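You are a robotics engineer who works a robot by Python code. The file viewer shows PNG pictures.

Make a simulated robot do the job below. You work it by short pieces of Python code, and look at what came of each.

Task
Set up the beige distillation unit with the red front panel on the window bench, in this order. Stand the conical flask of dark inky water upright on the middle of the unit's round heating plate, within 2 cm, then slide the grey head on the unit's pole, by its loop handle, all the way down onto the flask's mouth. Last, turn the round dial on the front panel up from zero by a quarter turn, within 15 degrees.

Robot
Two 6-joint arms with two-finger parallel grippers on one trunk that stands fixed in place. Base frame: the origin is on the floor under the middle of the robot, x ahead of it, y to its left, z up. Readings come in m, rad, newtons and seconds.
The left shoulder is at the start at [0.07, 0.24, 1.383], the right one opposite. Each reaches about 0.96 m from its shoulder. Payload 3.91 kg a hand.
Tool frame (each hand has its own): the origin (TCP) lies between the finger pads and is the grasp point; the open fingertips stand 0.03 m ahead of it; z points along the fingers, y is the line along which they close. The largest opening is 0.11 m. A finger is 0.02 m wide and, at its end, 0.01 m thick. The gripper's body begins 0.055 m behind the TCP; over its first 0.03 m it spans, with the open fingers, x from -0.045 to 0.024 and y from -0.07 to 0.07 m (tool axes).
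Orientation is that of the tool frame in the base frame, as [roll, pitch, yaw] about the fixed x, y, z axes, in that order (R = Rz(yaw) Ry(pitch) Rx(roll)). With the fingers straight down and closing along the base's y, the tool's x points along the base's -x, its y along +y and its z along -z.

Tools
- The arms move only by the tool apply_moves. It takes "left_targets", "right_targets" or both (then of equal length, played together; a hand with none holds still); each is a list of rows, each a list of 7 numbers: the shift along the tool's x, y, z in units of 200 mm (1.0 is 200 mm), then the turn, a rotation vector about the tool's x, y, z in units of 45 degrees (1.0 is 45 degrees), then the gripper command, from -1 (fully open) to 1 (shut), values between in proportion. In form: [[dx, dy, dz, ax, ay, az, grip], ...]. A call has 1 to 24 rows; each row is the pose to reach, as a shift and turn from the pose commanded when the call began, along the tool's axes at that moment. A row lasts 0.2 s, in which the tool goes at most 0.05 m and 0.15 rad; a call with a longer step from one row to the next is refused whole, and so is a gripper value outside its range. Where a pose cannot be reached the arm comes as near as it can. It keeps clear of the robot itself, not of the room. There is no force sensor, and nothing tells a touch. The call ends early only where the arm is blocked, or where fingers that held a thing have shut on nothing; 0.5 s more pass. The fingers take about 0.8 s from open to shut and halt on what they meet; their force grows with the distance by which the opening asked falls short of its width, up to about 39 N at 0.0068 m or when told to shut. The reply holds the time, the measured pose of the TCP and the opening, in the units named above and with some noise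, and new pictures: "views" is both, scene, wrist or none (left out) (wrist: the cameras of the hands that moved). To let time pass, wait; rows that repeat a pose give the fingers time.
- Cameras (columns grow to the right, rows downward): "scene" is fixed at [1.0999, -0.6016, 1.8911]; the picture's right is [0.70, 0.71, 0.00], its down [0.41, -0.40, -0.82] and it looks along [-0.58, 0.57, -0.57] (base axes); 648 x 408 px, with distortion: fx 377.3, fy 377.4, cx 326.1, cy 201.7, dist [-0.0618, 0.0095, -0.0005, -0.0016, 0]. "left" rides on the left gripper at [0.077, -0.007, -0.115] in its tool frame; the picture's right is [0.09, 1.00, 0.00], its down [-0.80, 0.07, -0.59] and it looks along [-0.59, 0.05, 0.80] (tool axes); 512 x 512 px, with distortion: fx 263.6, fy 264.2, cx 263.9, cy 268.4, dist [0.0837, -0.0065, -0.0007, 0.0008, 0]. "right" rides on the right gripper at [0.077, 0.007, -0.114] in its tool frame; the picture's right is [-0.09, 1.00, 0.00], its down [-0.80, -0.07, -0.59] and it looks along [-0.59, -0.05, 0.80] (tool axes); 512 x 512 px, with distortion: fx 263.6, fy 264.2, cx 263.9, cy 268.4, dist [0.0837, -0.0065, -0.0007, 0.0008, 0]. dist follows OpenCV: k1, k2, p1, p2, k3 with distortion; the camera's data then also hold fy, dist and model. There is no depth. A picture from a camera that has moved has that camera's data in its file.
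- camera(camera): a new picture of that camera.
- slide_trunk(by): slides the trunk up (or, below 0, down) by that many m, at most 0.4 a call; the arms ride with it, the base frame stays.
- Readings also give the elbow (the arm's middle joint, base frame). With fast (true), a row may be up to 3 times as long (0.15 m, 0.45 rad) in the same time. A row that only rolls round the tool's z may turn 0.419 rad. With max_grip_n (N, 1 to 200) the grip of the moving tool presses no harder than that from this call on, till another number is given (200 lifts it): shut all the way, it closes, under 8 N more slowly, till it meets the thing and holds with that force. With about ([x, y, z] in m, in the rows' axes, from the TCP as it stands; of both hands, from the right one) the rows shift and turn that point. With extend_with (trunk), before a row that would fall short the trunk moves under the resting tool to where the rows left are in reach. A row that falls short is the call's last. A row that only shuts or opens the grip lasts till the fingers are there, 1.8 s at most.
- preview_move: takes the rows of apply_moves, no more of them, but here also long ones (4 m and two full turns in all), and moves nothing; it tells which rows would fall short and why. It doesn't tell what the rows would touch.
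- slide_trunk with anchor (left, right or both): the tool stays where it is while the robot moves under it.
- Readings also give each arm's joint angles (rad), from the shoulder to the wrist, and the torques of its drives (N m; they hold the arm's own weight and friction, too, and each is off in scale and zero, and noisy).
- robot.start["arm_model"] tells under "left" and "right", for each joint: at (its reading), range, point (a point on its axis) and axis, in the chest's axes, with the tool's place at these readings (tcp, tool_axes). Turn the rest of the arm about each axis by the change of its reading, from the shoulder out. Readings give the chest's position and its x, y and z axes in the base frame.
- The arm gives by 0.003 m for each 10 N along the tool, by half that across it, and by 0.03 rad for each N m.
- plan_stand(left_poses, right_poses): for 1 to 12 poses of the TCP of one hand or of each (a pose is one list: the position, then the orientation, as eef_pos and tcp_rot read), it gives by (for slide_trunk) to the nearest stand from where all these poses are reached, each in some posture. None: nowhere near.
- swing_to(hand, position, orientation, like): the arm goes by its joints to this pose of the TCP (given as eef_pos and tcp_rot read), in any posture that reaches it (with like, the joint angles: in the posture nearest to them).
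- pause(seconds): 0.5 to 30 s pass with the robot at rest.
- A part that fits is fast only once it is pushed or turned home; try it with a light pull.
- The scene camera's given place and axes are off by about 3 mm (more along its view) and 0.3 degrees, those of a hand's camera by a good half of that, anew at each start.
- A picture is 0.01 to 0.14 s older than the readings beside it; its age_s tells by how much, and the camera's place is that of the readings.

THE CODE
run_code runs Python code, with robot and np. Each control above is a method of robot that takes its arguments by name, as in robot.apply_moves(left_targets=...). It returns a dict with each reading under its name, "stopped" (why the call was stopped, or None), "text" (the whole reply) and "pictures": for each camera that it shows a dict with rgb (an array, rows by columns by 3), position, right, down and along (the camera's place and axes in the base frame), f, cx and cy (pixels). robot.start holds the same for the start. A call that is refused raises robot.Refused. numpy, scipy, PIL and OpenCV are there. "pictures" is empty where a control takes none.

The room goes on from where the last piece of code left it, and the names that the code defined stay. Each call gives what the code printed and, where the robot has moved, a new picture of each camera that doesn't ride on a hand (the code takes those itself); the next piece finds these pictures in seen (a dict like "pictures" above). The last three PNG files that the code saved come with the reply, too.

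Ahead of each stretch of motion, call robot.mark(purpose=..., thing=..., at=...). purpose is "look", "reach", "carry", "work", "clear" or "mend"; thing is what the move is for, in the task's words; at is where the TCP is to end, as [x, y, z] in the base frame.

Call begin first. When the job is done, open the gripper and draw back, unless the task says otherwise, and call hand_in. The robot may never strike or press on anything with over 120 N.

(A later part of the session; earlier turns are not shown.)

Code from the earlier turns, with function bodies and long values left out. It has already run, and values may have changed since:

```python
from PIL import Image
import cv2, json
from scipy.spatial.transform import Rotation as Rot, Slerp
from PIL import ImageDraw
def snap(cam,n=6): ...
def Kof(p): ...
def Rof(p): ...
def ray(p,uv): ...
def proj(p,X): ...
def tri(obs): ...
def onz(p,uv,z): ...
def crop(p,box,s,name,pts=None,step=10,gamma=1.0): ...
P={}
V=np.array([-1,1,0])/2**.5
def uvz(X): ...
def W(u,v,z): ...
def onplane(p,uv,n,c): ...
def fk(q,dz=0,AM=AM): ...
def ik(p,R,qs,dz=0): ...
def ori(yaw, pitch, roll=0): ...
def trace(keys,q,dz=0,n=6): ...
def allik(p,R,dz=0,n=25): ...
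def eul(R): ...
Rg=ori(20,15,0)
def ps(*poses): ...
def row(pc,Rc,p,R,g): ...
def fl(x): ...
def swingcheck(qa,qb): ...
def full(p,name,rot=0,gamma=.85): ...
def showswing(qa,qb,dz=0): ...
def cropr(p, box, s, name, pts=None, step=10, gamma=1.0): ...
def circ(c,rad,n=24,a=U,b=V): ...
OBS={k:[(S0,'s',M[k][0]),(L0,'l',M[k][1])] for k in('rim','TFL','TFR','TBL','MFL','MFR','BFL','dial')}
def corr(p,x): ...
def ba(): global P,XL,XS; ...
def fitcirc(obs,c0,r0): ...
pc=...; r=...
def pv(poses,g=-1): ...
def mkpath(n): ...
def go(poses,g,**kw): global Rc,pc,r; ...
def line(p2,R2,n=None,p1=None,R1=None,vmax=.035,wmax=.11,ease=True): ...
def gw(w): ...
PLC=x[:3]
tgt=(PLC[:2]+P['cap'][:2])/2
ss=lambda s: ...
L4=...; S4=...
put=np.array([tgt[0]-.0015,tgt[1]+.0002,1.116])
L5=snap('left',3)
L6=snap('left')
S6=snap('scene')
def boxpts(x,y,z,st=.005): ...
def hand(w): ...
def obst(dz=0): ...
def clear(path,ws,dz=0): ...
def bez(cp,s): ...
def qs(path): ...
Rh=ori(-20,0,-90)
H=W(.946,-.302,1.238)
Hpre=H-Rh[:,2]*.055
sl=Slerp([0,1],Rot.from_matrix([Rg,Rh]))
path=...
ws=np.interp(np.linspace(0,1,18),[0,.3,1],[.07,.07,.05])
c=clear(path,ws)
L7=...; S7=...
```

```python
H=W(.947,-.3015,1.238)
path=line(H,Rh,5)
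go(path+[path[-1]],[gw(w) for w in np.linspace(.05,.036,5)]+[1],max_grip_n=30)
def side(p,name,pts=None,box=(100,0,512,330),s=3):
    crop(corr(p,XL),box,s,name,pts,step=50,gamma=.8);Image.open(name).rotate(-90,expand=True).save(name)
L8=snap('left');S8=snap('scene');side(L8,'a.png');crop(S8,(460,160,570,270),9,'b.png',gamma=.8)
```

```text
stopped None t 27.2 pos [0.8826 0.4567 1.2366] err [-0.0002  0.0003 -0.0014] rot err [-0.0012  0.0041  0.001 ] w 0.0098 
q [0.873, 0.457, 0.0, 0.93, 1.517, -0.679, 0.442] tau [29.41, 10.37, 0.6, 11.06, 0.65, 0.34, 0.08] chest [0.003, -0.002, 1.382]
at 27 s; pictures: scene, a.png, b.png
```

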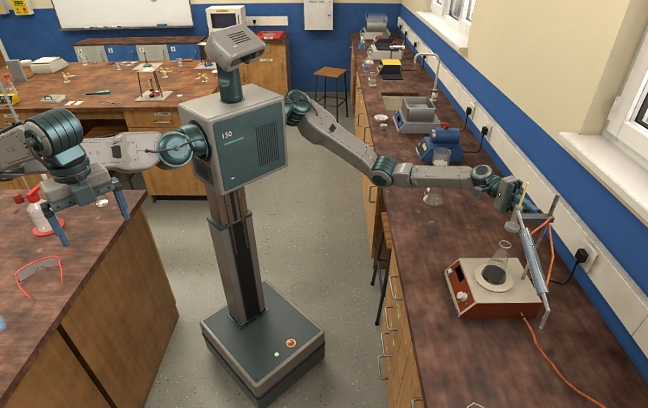

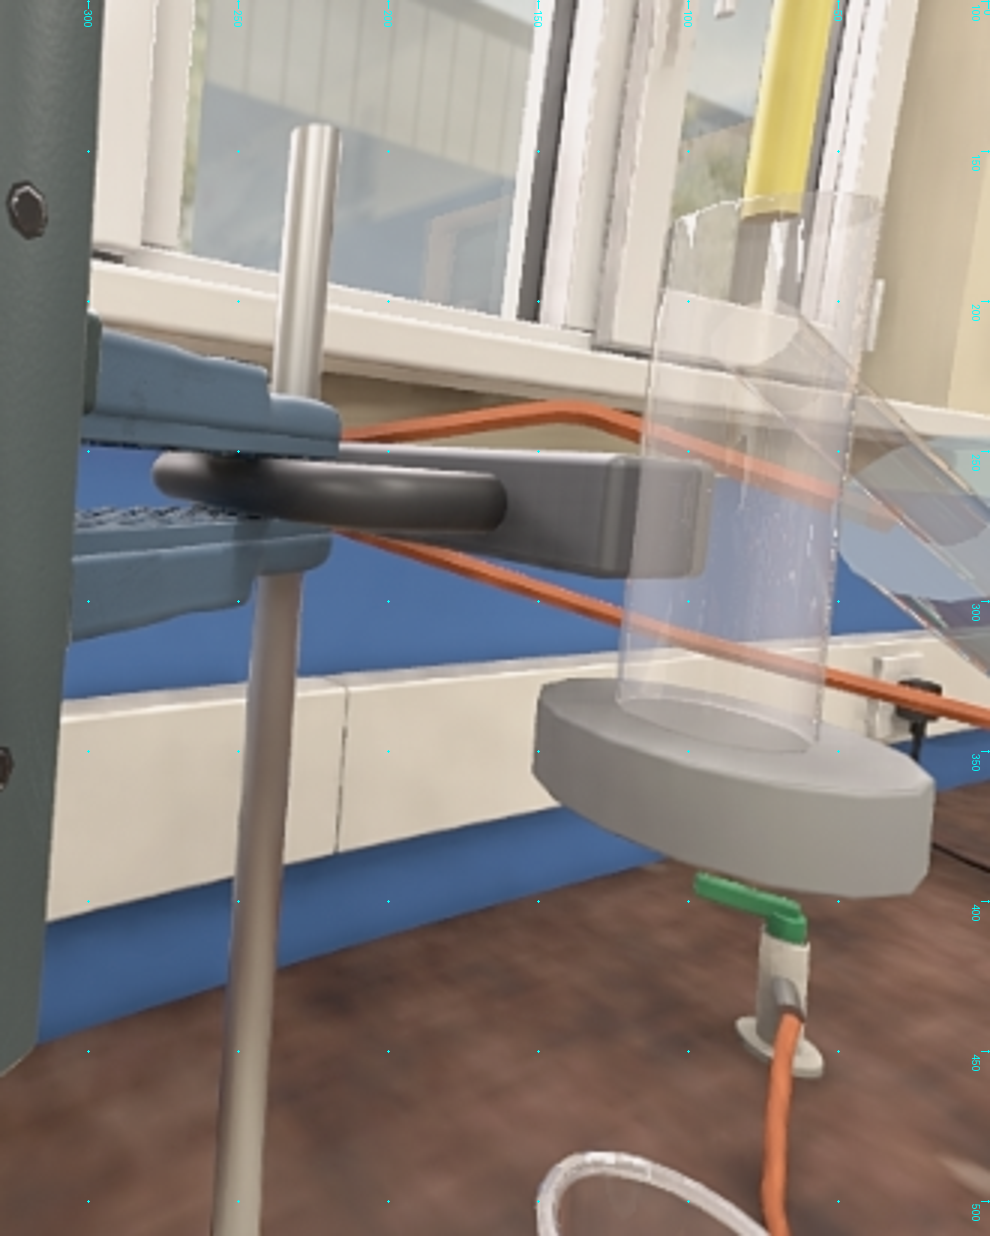

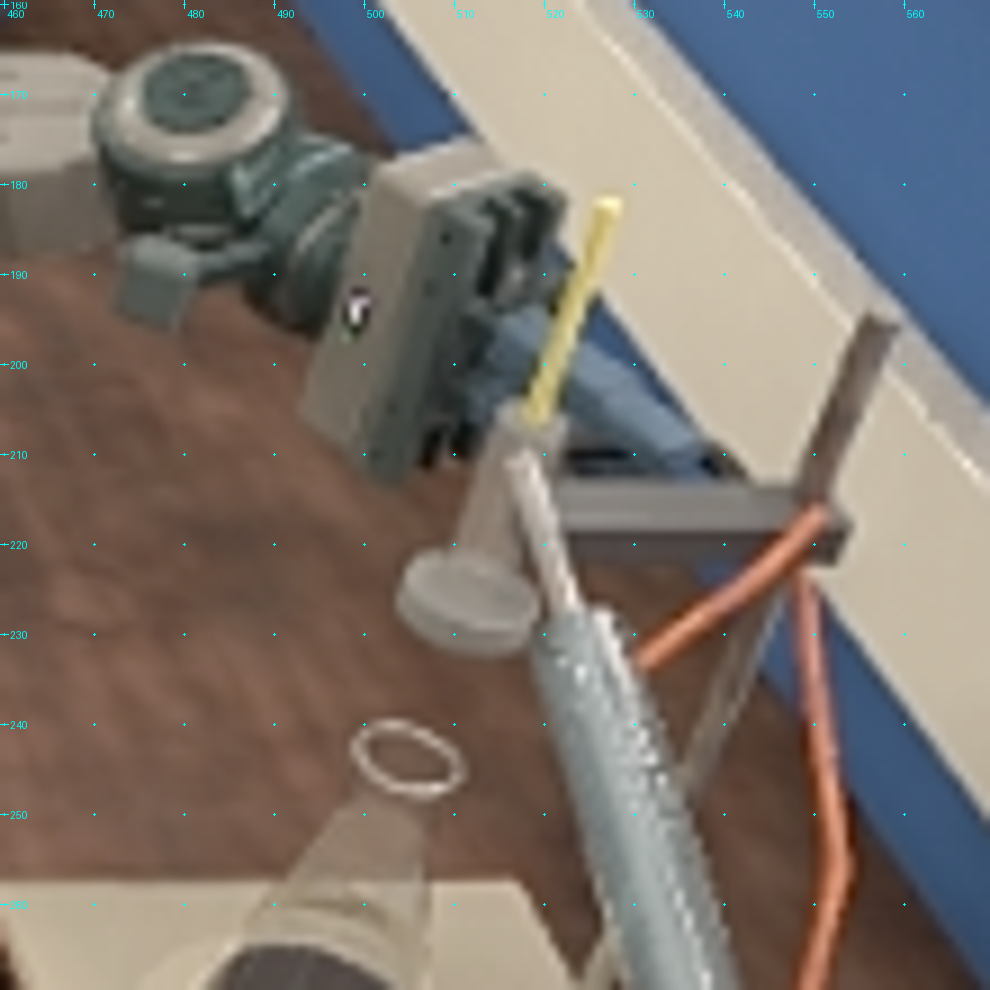

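```python
robot.mark(purpose='work',thing="grey head, slid down by its loop handle",at=fl(np.r_[H[:2],1.174]))
go(line(np.r_[H[:2],1.179],Rh,9),1)
L9=snap('left');S9=snap('scene')
side(L9,'a.png',circ(np.r_[tgt,1.1336],.017),box=(230,0,512,250),s=4);crop(S9,(460,180,570,300),9,'b.png',gamma=.8)
```

```text
stopped None t 29.4 pos [0.8826 0.4565 1.1798] err [-0.0002  0.0001  0.0008] rot err [0.0018 0.0061 0.001 ] w 0.0098 
q [0.84, 0.44, 0.0, 0.833, 1.681, -0.661, 0.23] tau [27.34, 11.17, 0.43, 9.49, 0.58, -0.04, 0.01] chest [0.0026, -0.0015, 1.3816]
at 29 s; pictures: scene, a.png, b.png
```

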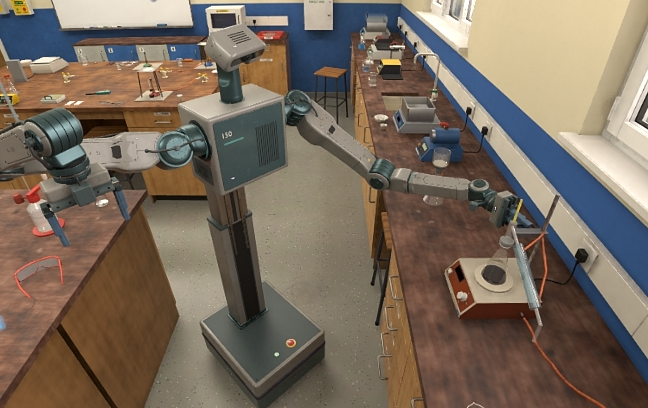

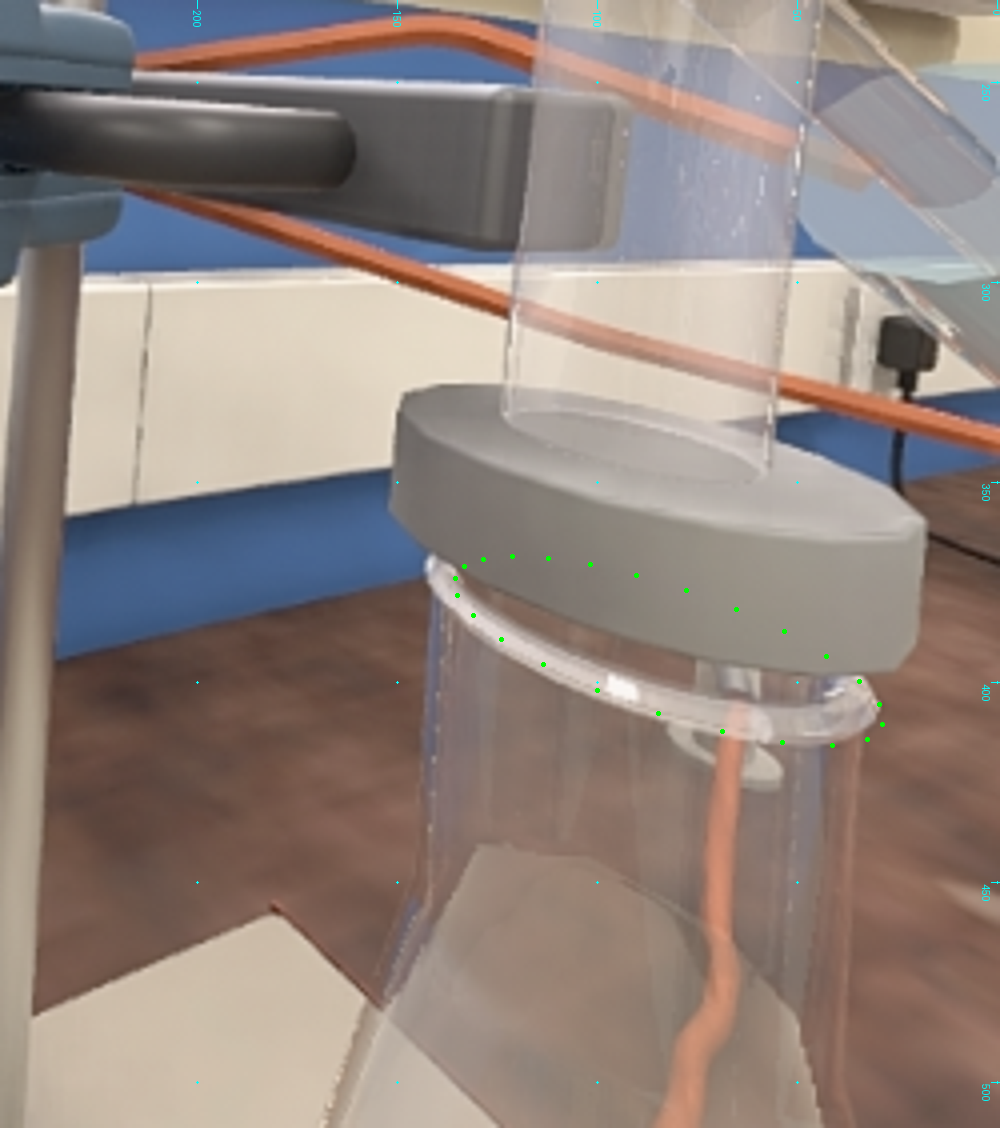

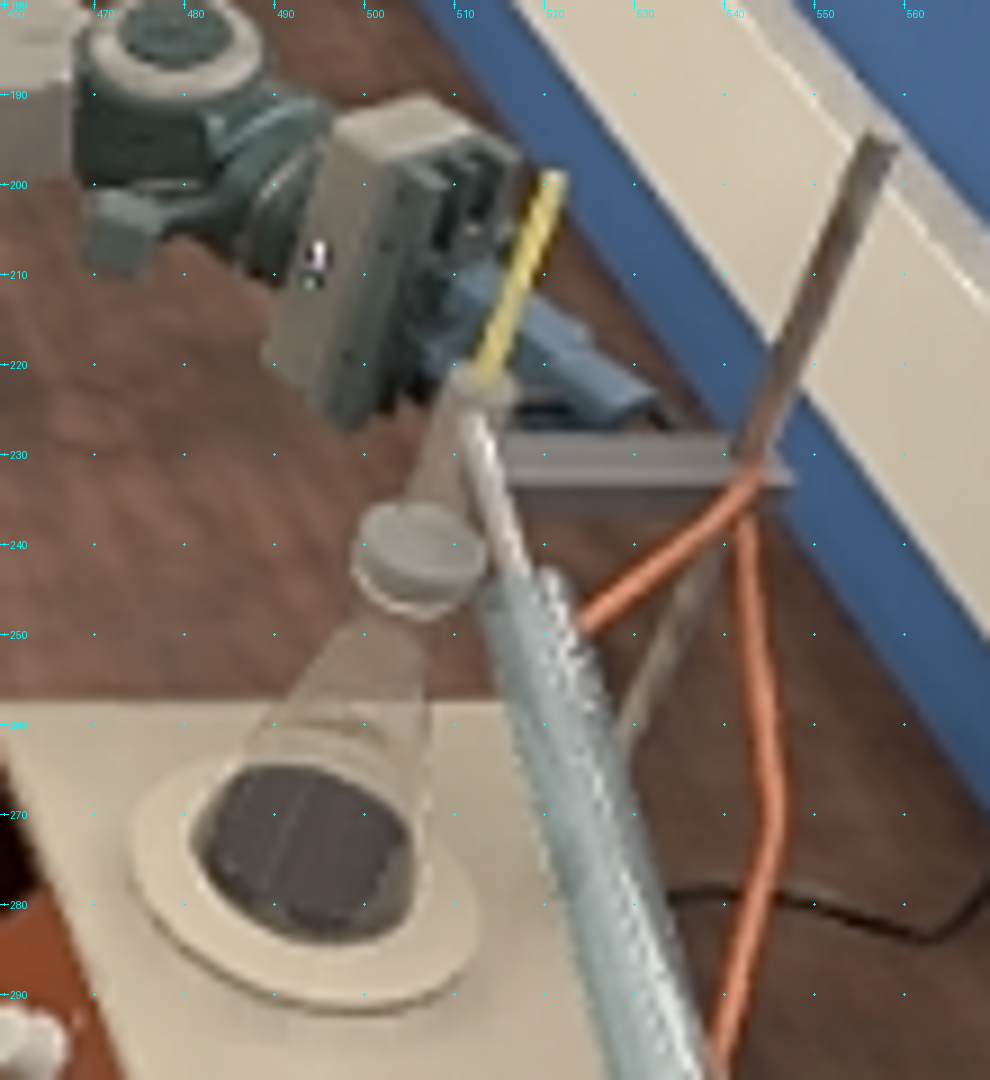

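```python
go(line(np.r_[H[:2],1.1715],Rh,4),1)
L10=snap('left');S10=snap('scene')
side(L10,'a.png',circ(np.r_[tgt,1.1336],.017),box=(230,0,512,250),s=4);crop(S10,(460,180,570,300),9,'b.png',gamma=.8)
```

```text
stopped None t 30.5 pos [0.8827 0.4566 1.1762] err [-0.0001  0.0002  0.0047] rot err [0.0018 0.0061 0.001 ] w 0.0098 
q [0.843, 0.435, 0.0, 0.812, 1.698, -0.661, 0.204] tau [21.07, 7.83, 0.51, 5.85, -0.24, -0.45, -0.08] chest [0.0025, -0.0015, 1.3828]
at 31 s; pictures: scene, a.png, b.png
```

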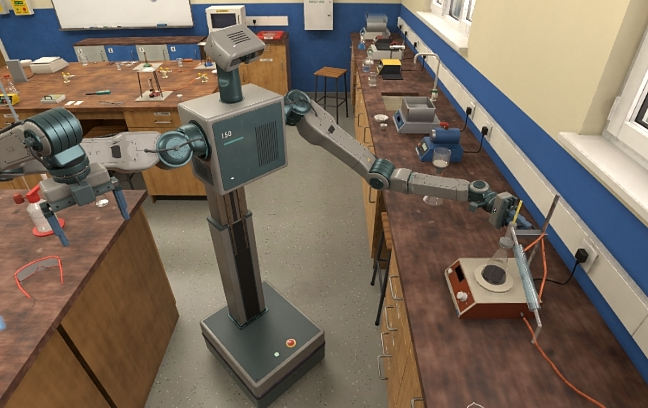

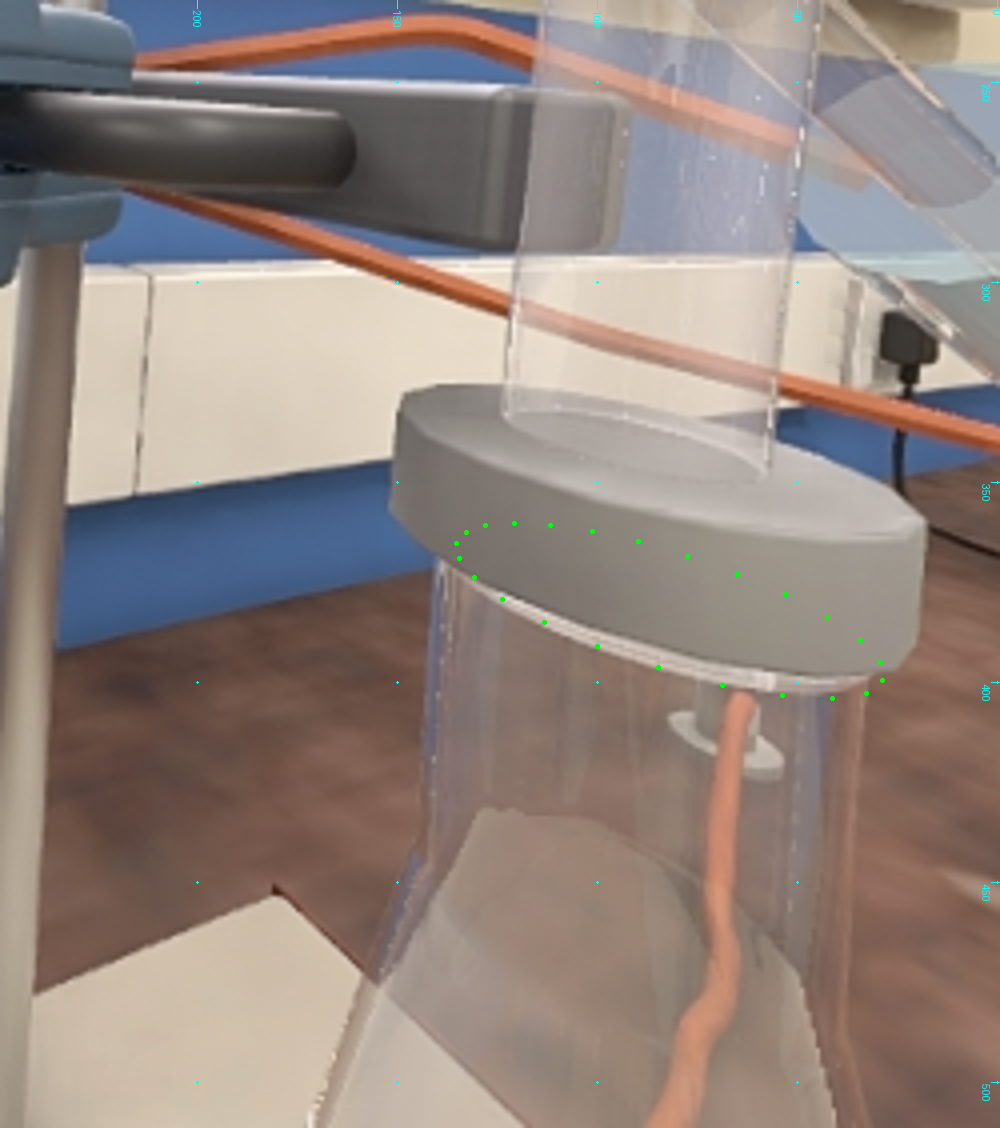

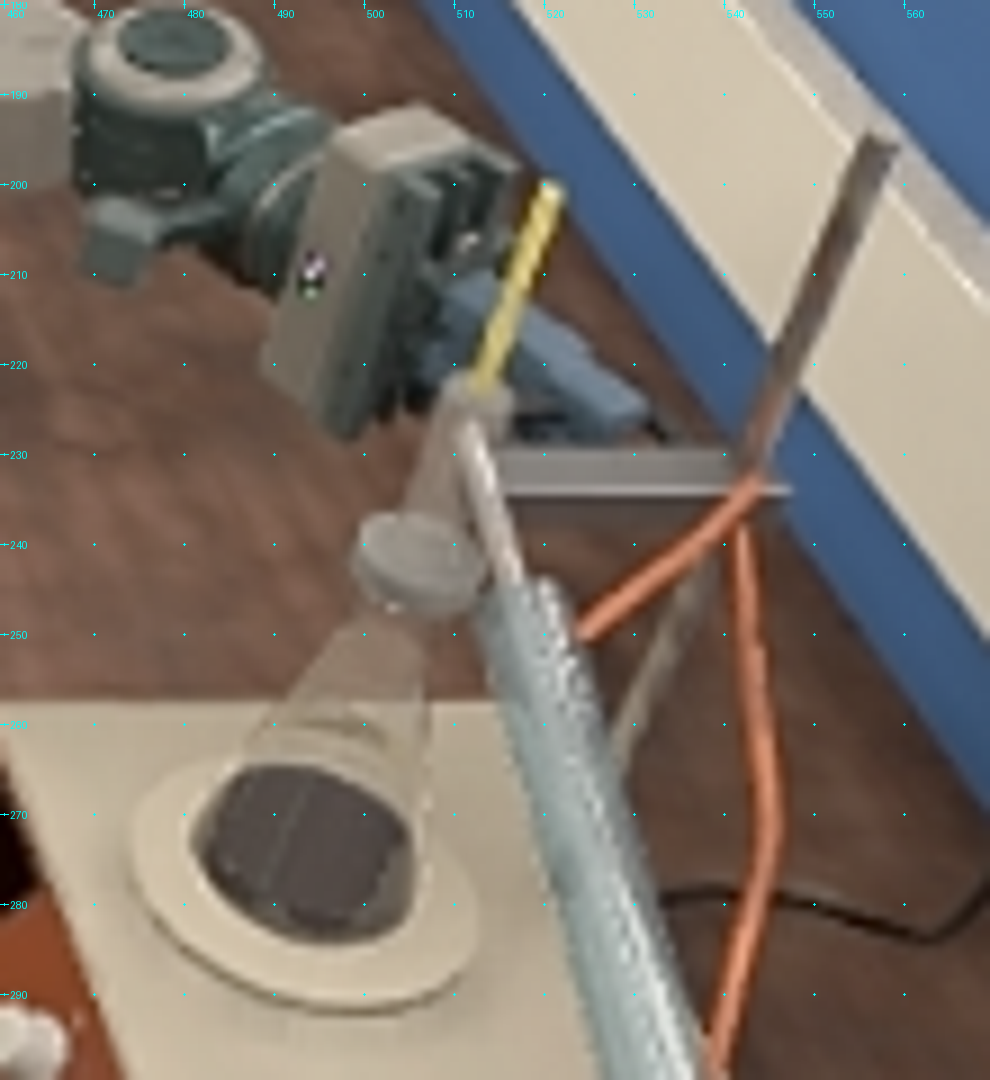

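```python
Rd=ori(45,33.5,-45);N=Rd[:,2]
D=P['dial']-N*.017;Dpre=D-N*.04
st=pc.copy();sl=Slerp([0,1],Rot.from_matrix([Rh,Rd]))
n=21
path=[(bez([st,st-Rh[:,2]*.10+[0,0,.008],W(.78,-.20,1.16),Dpre-N*.10+V*.02,Dpre],ss(s)*.7+s*.3),sl(float(np.interp(s,[0,.13,.23,.88,1],[0,0,.07,.94,1]))).as_matrix()) for s in np.linspace(0,1,n+1)[1:]]
ws=[.05]*n
print(np.array([uvz(p) for p,_ in path]));print(qs(path));print(clear(path,ws,-.062));print(clear([(D,ori(45,33.5,a)) for a in(-45,0,45)],[.05]*3,-.062))
print(pv(path+[(D,Rd),(D,ori(45,33.5,50))])['text'])
print(max(Rot.from_matrix(a[1].T@b[1]).magnitude() for a,b in zip(path[:-1],path[1:])),max(np.linalg.norm(a[0]-b[0]) for a,b in zip(path[:-1],path[1:])))
```

```text
[[ 0.9436 -0.2948  1.172 ]
 [ 0.9381 -0.2857  1.1726]
 [ 0.93   -0.2753  1.1729]
 [ 0.9191 -0.2647  1.1725]
 [ 0.9049 -0.2553  1.1711]
 [ 0.8875 -0.2482  1.1681]
 [ 0.867  -0.2446  1.1632]
 [ 0.8441 -0.2453  1.1561]
 [ 0.8196 -0.2508  1.1467]
 [ 0.7944 -0.261   1.1349]
 [ 0.7699 -0.2753  1.1211]
 [ 0.7474 -0.2928  1.1056]
 [ 0.7282 -0.3123  1.0891]
 [ 0.7131 -0.3322  1.0723]
 [ 0.703  -0.3511  1.056 ]
 [ 0.698  -0.3677  1.0409]
 [ 0.6977 -0.3812  1.0274]
 [ 0.7013 -0.3912  1.0161]
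 [ 0.7073 -0.3978  1.0071]
 [ 0.7141 -0.4016  1.0005]
 [ 0.72   -0.4035  0.9963]]
[[ 0.82  0.44  0.    0.84  1.7  -0.65  0.21  0.  ]
 [ 0.78  0.46  0.    0.89  1.69 -0.65  0.25  0.  ]
 [ 0.74  0.47  0.    0.97  1.65 -0.63  0.32  0.  ]
 [ 0.68  0.49  0.    1.08  1.53 -0.6   0.46  0.  ]
 [ 0.62  0.51  0.    1.19  1.39 -0.58  0.63  0.  ]
 [ 0.56  0.51  0.    1.31  1.14 -0.58  0.86  0.  ]
 [ 0.51  0.5   0.    1.43  0.9  -0.61  1.08  0.  ]
 [ 0.46  0.48  0.    1.53  0.67 -0.67  1.25  0.  ]
 [ 0.43  0.42  0.    1.61  0.47 -0.75  1.37  0.  ]
 [ 0.41  0.35  0.    1.67  0.29 -0.83  1.43  0.  ]
 [ 0.4   0.25  0.    1.71  0.12 -0.91  1.45  0.  ]
 [ 0.39  0.14  0.    1.71 -0.05 -0.96  1.46  0.  ]
 [ 0.39  0.04  0.    1.69 -0.21 -0.99  1.46  0.  ]
 [ 0.4  -0.05  0.    1.64 -0.38 -1.    1.48  0.  ]
 [ 0.42 -0.13  0.    1.57 -0.53 -1.01  1.52  0.  ]
 [ 0.45 -0.18  0.    1.48 -0.67 -1.02  1.58  0.  ]
 [ 0.49 -0.21  0.    1.38 -0.78 -1.04  1.64  0.  ]
 [ 0.54 -0.22  0.    1.27 -0.88 -1.07  1.71  0.  ]
 [ 0.58 -0.22  0.    1.18 -0.94 -1.09  1.76  0.  ]
 [ 0.61 -0.22  0.    1.11 -0.96 -1.09  1.8   0.  ]
 [ 0.64 -0.21  0.    1.05 -0.98 -1.11  1.83  0.  ]]
{'neck': (0.046, 1), 'body': (0.078, 0), 'cap': (0.041, 1), 'head': (0.051, 1), 'arm': (0.019, 0), 'pole': (0.034, 0), 'bar': (0.017, 0), 'leg': (0.02, 3), 'cond': (0.05, 0), 'bench': (0.051, 20), 'unit': (0.046, 20)}
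{'neck': (0.123, 2), 'body': (0.055, 2), 'cap': (0.134, 2), 'head': (0.147, 2), 'arm': (0.171, 2), 'pole': (0.187, 2), 'bar': (0.208, 2), 'leg': (0.199, 2), 'cond': (0.154, 0), 'bench': (0.029, 2), 'unit': (0.006, 0)}
every row is in reach
0.08087669184777427 0.03245811524910614
at 31 s; pictures: scene
```

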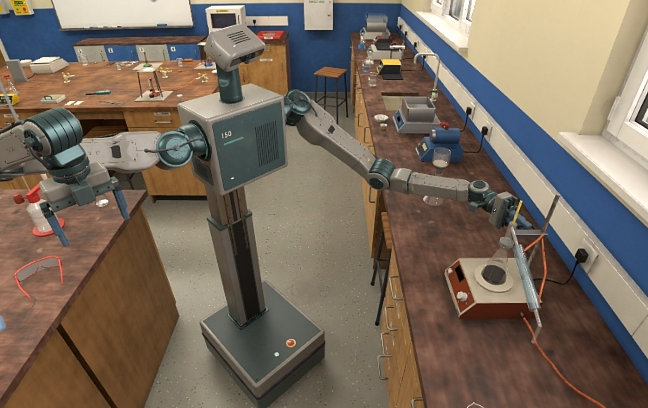

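```python
robot.mark(purpose='clear',thing="loop handle of the grey head",at=fl(path[4][0]))
go([(st,Rh)],gw(.05))
L11=snap('left');side(L11,'c.png',box=(230,0,512,250),s=3)
if r['left_gripper_width']>.04:
    robot.mark(purpose='reach',thing="round dial on the front panel",at=fl(D))
    go(path,gw(.05))
    L12=snap('left');S12=snap('scene');full(L12,'a.png',225)
    UP=np.cross(N,V);UP*=np.sign(UP[2])
    crop(corr(L12,XL),(190,140,330,280),8,'b.png',np.vstack([circ(P['dial'],.0135,24,V,UP),[P['dial']]]))
```

```text
stopped None t 31.6 pos [0.883  0.4557 1.171 ] err [ 0.0002 -0.0007 -0.0005] rot err [ 0.0028 -0.0049  0.002 ] w 0.05 
q [0.833, 0.433, 0.0, 0.822, 1.696, -0.648, 0.204] tau [30.05, 10.55, 0.44, 10.95, 0.84, 0.1, 0.02] chest [0.0027, -0.0014, 1.3815]
stopped None t 36.3 pos [0.7927 0.2228 0.9954] err [-0.0017 -0.001  -0.0009] rot err [ 0.0069 -0.0009  0.0024] w 0.05 
q [0.627, -0.213, 0.0, 1.08, -0.981, -1.107, 1.813] tau [27.34, -4.19, 0.58, 11.92, -0.43, 0.3, 0.02] chest [0.004, -0.0022, 1.3815]
at 36 s; pictures: scene, c.png, a.png, b.png
```

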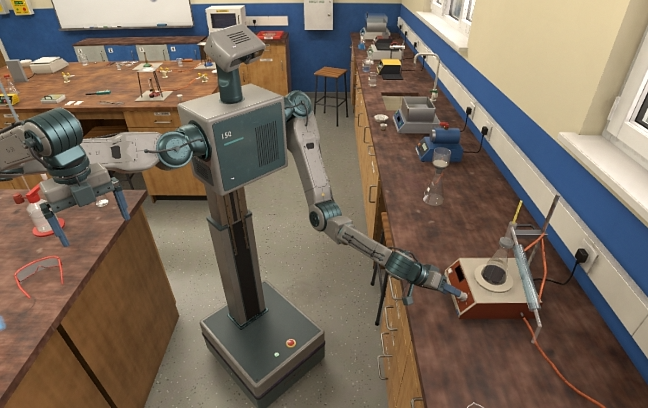

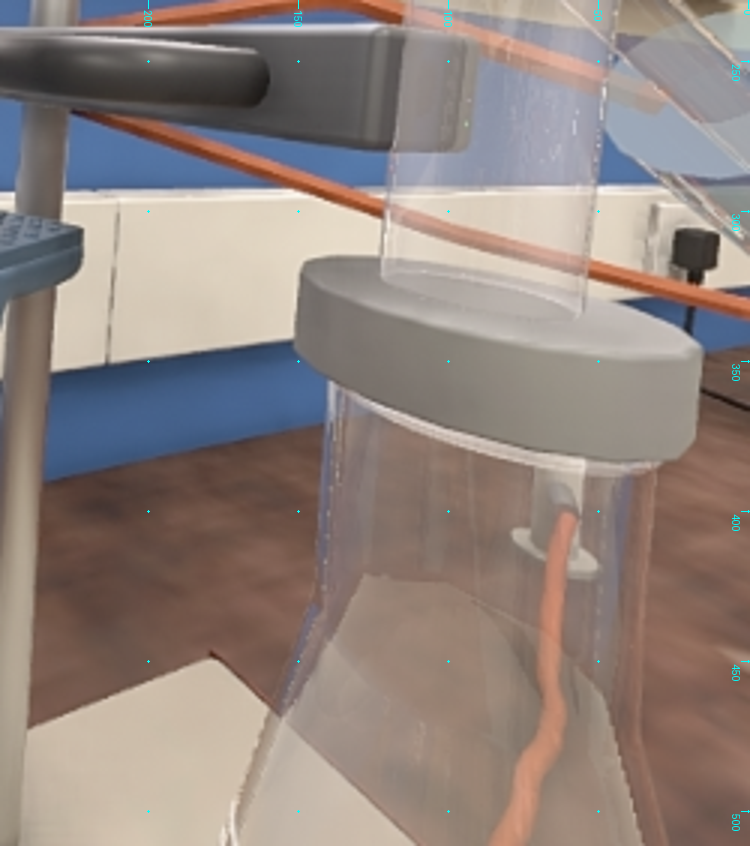

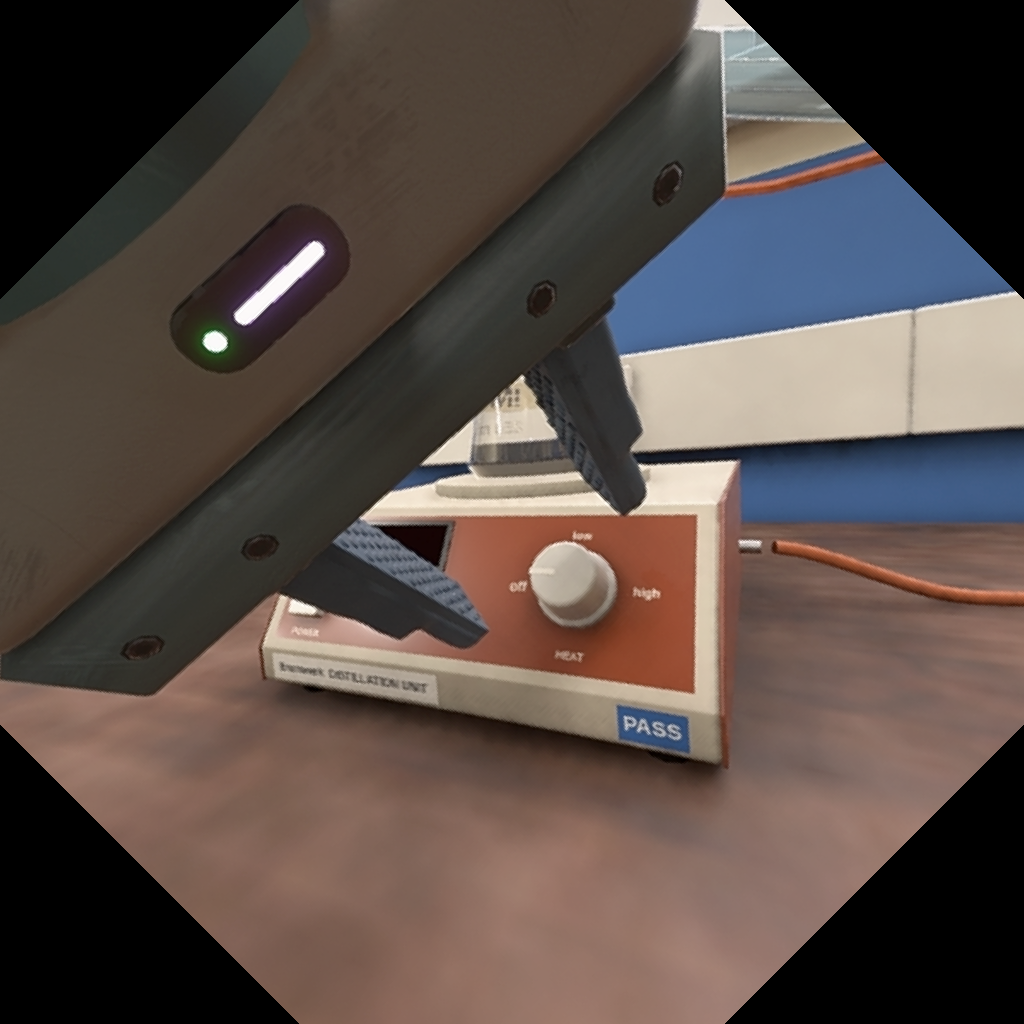

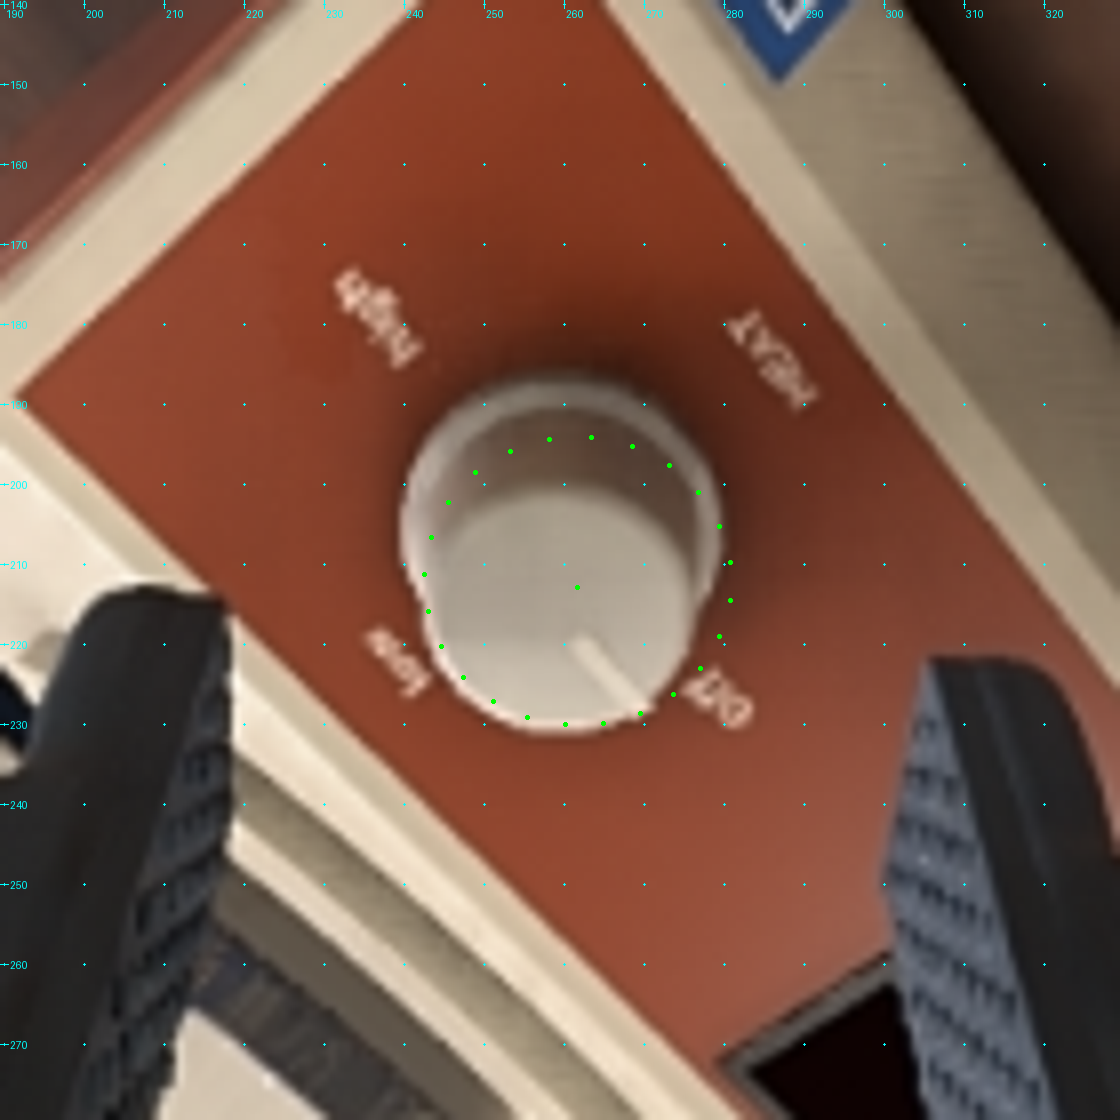

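```python
pm=np.array(r['left_eef_pos']);Rm=Rot.from_euler('xyz',r['left_tcp_rot']).as_matrix()
tp=np.array([[0,0,.03],[.009,-.025,.03],[.009,.025,.03],[-.009,-.025,.03],[-.009,.025,.03]])@Rm.T+pm
print(proj(L12,tp),proj(corr(L12,XL),tp))
for c in (L12,corr(L12,XL)): print(uvz(onplane(c,(259.3,216.2),N,P['dial']@N)))
OBS['dial'].append((L12,'l',(259.3,216.2)))
OBS['rim2']=[(S7,'s',(504.9,243.8)),(L7,'l',(454.2,91))]
ba()
print(proj(corr(L12,XL),tp[:1]))
Dc=onplane(corr(L12,XL),(259.3,216.2),N,P['dial']@N);print(uvz(Dc))
def rect(p,c,name,half=.04,n=800):
    g=np.linspace(-half,half,n);A,B=np.meshgrid(g,g)
    X=c-A.reshape(-1,1)*V-B.reshape(-1,1)*UP
    uv=proj(p,X).reshape(n,n,2).astype(np.float32)
    im=Image.fromarray(cv2.remap(p['rgb'],uv[...,0],uv[...,1],cv2.INTER_CUBIC));d=ImageDraw.Draw(im)
    for a in range(0,360,15):
        ca,sa=np.cos(np.radians(a)),np.sin(np.radians(a));r1=n*.17;r2=n*(.2 if a%90==0 else .18)
        d.line([(n/2+r1*ca,n/2+r1*sa),(n/2+r2*ca,n/2+r2*sa)],fill='lime')
    d.ellipse([n/2-2,n/2-2,n/2+2,n/2+2],fill='lime');im.save(name)
rect(corr(L12,XL),Dc,'a.png')
```

```text
[[263.0053 233.0923]
 [222.0201 216.0967]
 [305.9286 223.0118]
 [222.2141 242.5136]
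 [300.638  248.5413]] [[263.7784 231.3108]
 [223.0478 214.2703]
 [306.5167 221.2197]
 [223.093  240.7529]
 [301.1517 246.7835]]
[ 0.7686 -0.4033  0.9664]
[ 0.7691 -0.4027  0.9672]
XS [ 0.0007  0.0006  0.0032 -0.0018  0.0007  0.0022] XL [-0.0001  0.0016  0.0014  0.0019  0.0051  0.0001] rms 0.658874166498543
rim [0.6307 0.4382 1.044 ] [ 0.7559 -0.1361  1.044 ]
TFL [0.7459 0.3918 0.9845] [ 0.8045 -0.2504  0.9845]
TFR [0.8848 0.2519 0.9849] [ 0.8037 -0.4476  0.9849]
TBL [0.8924 0.5388 0.9836] [ 1.012  -0.2501  0.9836]
MFL [0.7188 0.3638 0.9256] [ 0.7655 -0.251   0.9256]
MFR [0.8576 0.2243 0.9267] [ 0.765  -0.4478  0.9267]
BFL [0.7195 0.3642 0.9089] [ 0.7663 -0.2512  0.9089]
dial [0.8275 0.2596 0.9664] [ 0.7687 -0.4015  0.9664]
polebase [0.9467 0.4518 0.9849] [ 0.9889 -0.35    0.9849]
TBR [1.0323 0.3953 0.9849] [ 1.0095 -0.4504  0.9849]
cap [0.8762 0.3813 1.1991] [ 0.8892 -0.3499  1.1991]
hfar [0.9106 0.4744 1.2385] [ 0.9793 -0.3085  1.2385]
rim2 [0.8748 0.3817 1.1341] [ 0.8884 -0.3487  1.1341]
[[261.7708 230.6862]]
[ 0.7689 -0.4014  0.9667]
at 36 s; pictures: a.png
```

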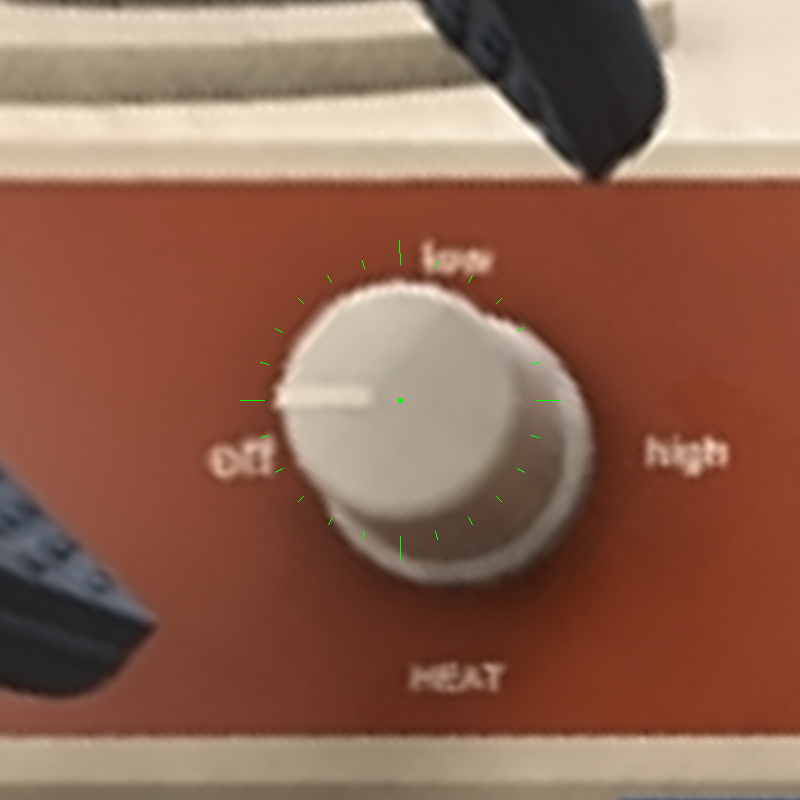

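```python
D=Dc-N*.0175
robot.mark(purpose='reach',thing="round dial on the front panel",at=fl(D))
path=line(D,Rd,5)
go(path+[path[-1]],[gw(w) for w in np.linspace(.05,.042,5)]+[1],max_grip_n=20)
L13=snap('left');S13=snap('scene');full(L13,'a.png',225);rect(corr(L13,XL),Dc,'b.png');crop(S13,(420,255,500,335),12,'c.png',gamma=.8)
```

```text
stopped None t 39.4 pos [0.8155 0.2493 0.9771] err [-0.0017 -0.0002  0.0008] rot err [-0.0039  0.003   0.0006] w 0.0266 
q [0.691, -0.159, 0.0, 0.932, -0.953, -1.049, 1.876] tau [27.78, -1.98, 0.38, 10.69, -0.47, -0.06, 0.09] chest [0.0041, -0.0023, 1.3816]
at 39 s; pictures: scene, a.png, b.png, c.png
```

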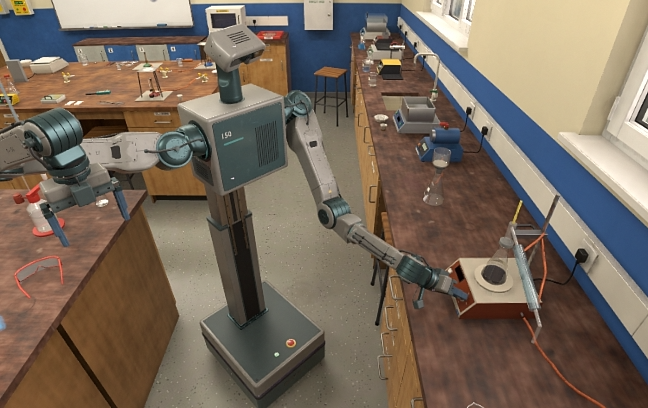

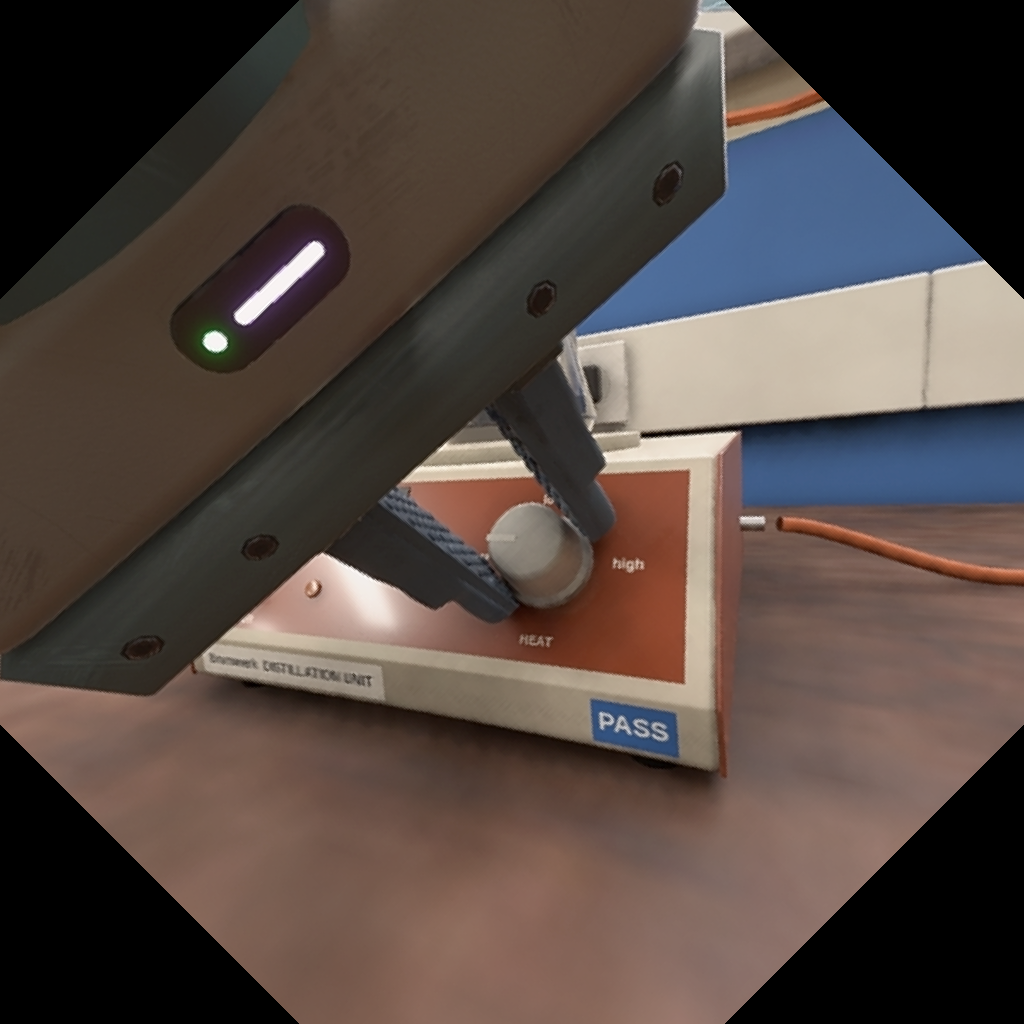

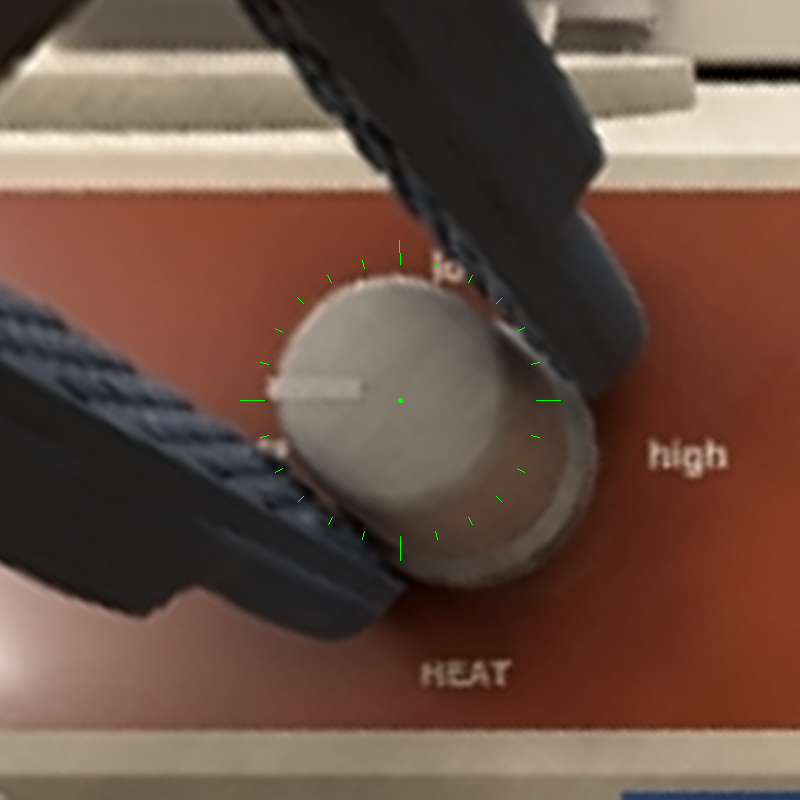

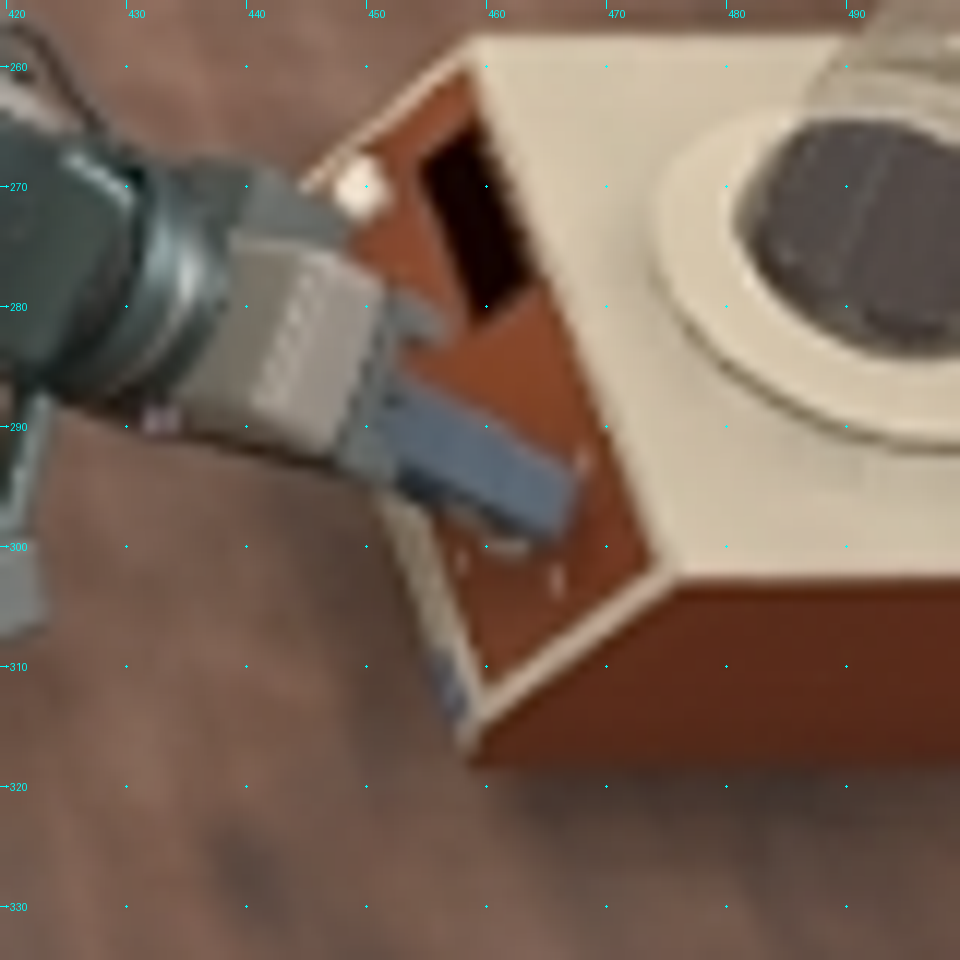

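```python
Rd2=ori(45,33.5,45)
robot.mark(purpose='work',thing="round dial on the front panel",at=fl(D))
go(line(D,Rd2,12),1)
L14=snap('left');S14=snap('scene');full(L14,'a.png',135);rect(corr(L14,XL),Dc,'b.png')
```

```text
stopped None t 42.3 pos [0.8159 0.2488 0.9771] err [-0.0013 -0.0007  0.0008] rot err [ 0.0035 -0.0002  0.0051] w 0.0266 
q [0.689, -0.157, 0.0, 0.934, -0.953, -1.044, 0.302] tau [27.16, 0.78, 0.29, 10.59, -0.94, -0.32, 0.0] chest [0.0029, -0.0046, 1.3818]
at 42 s; pictures: scene, a.png, b.png
```

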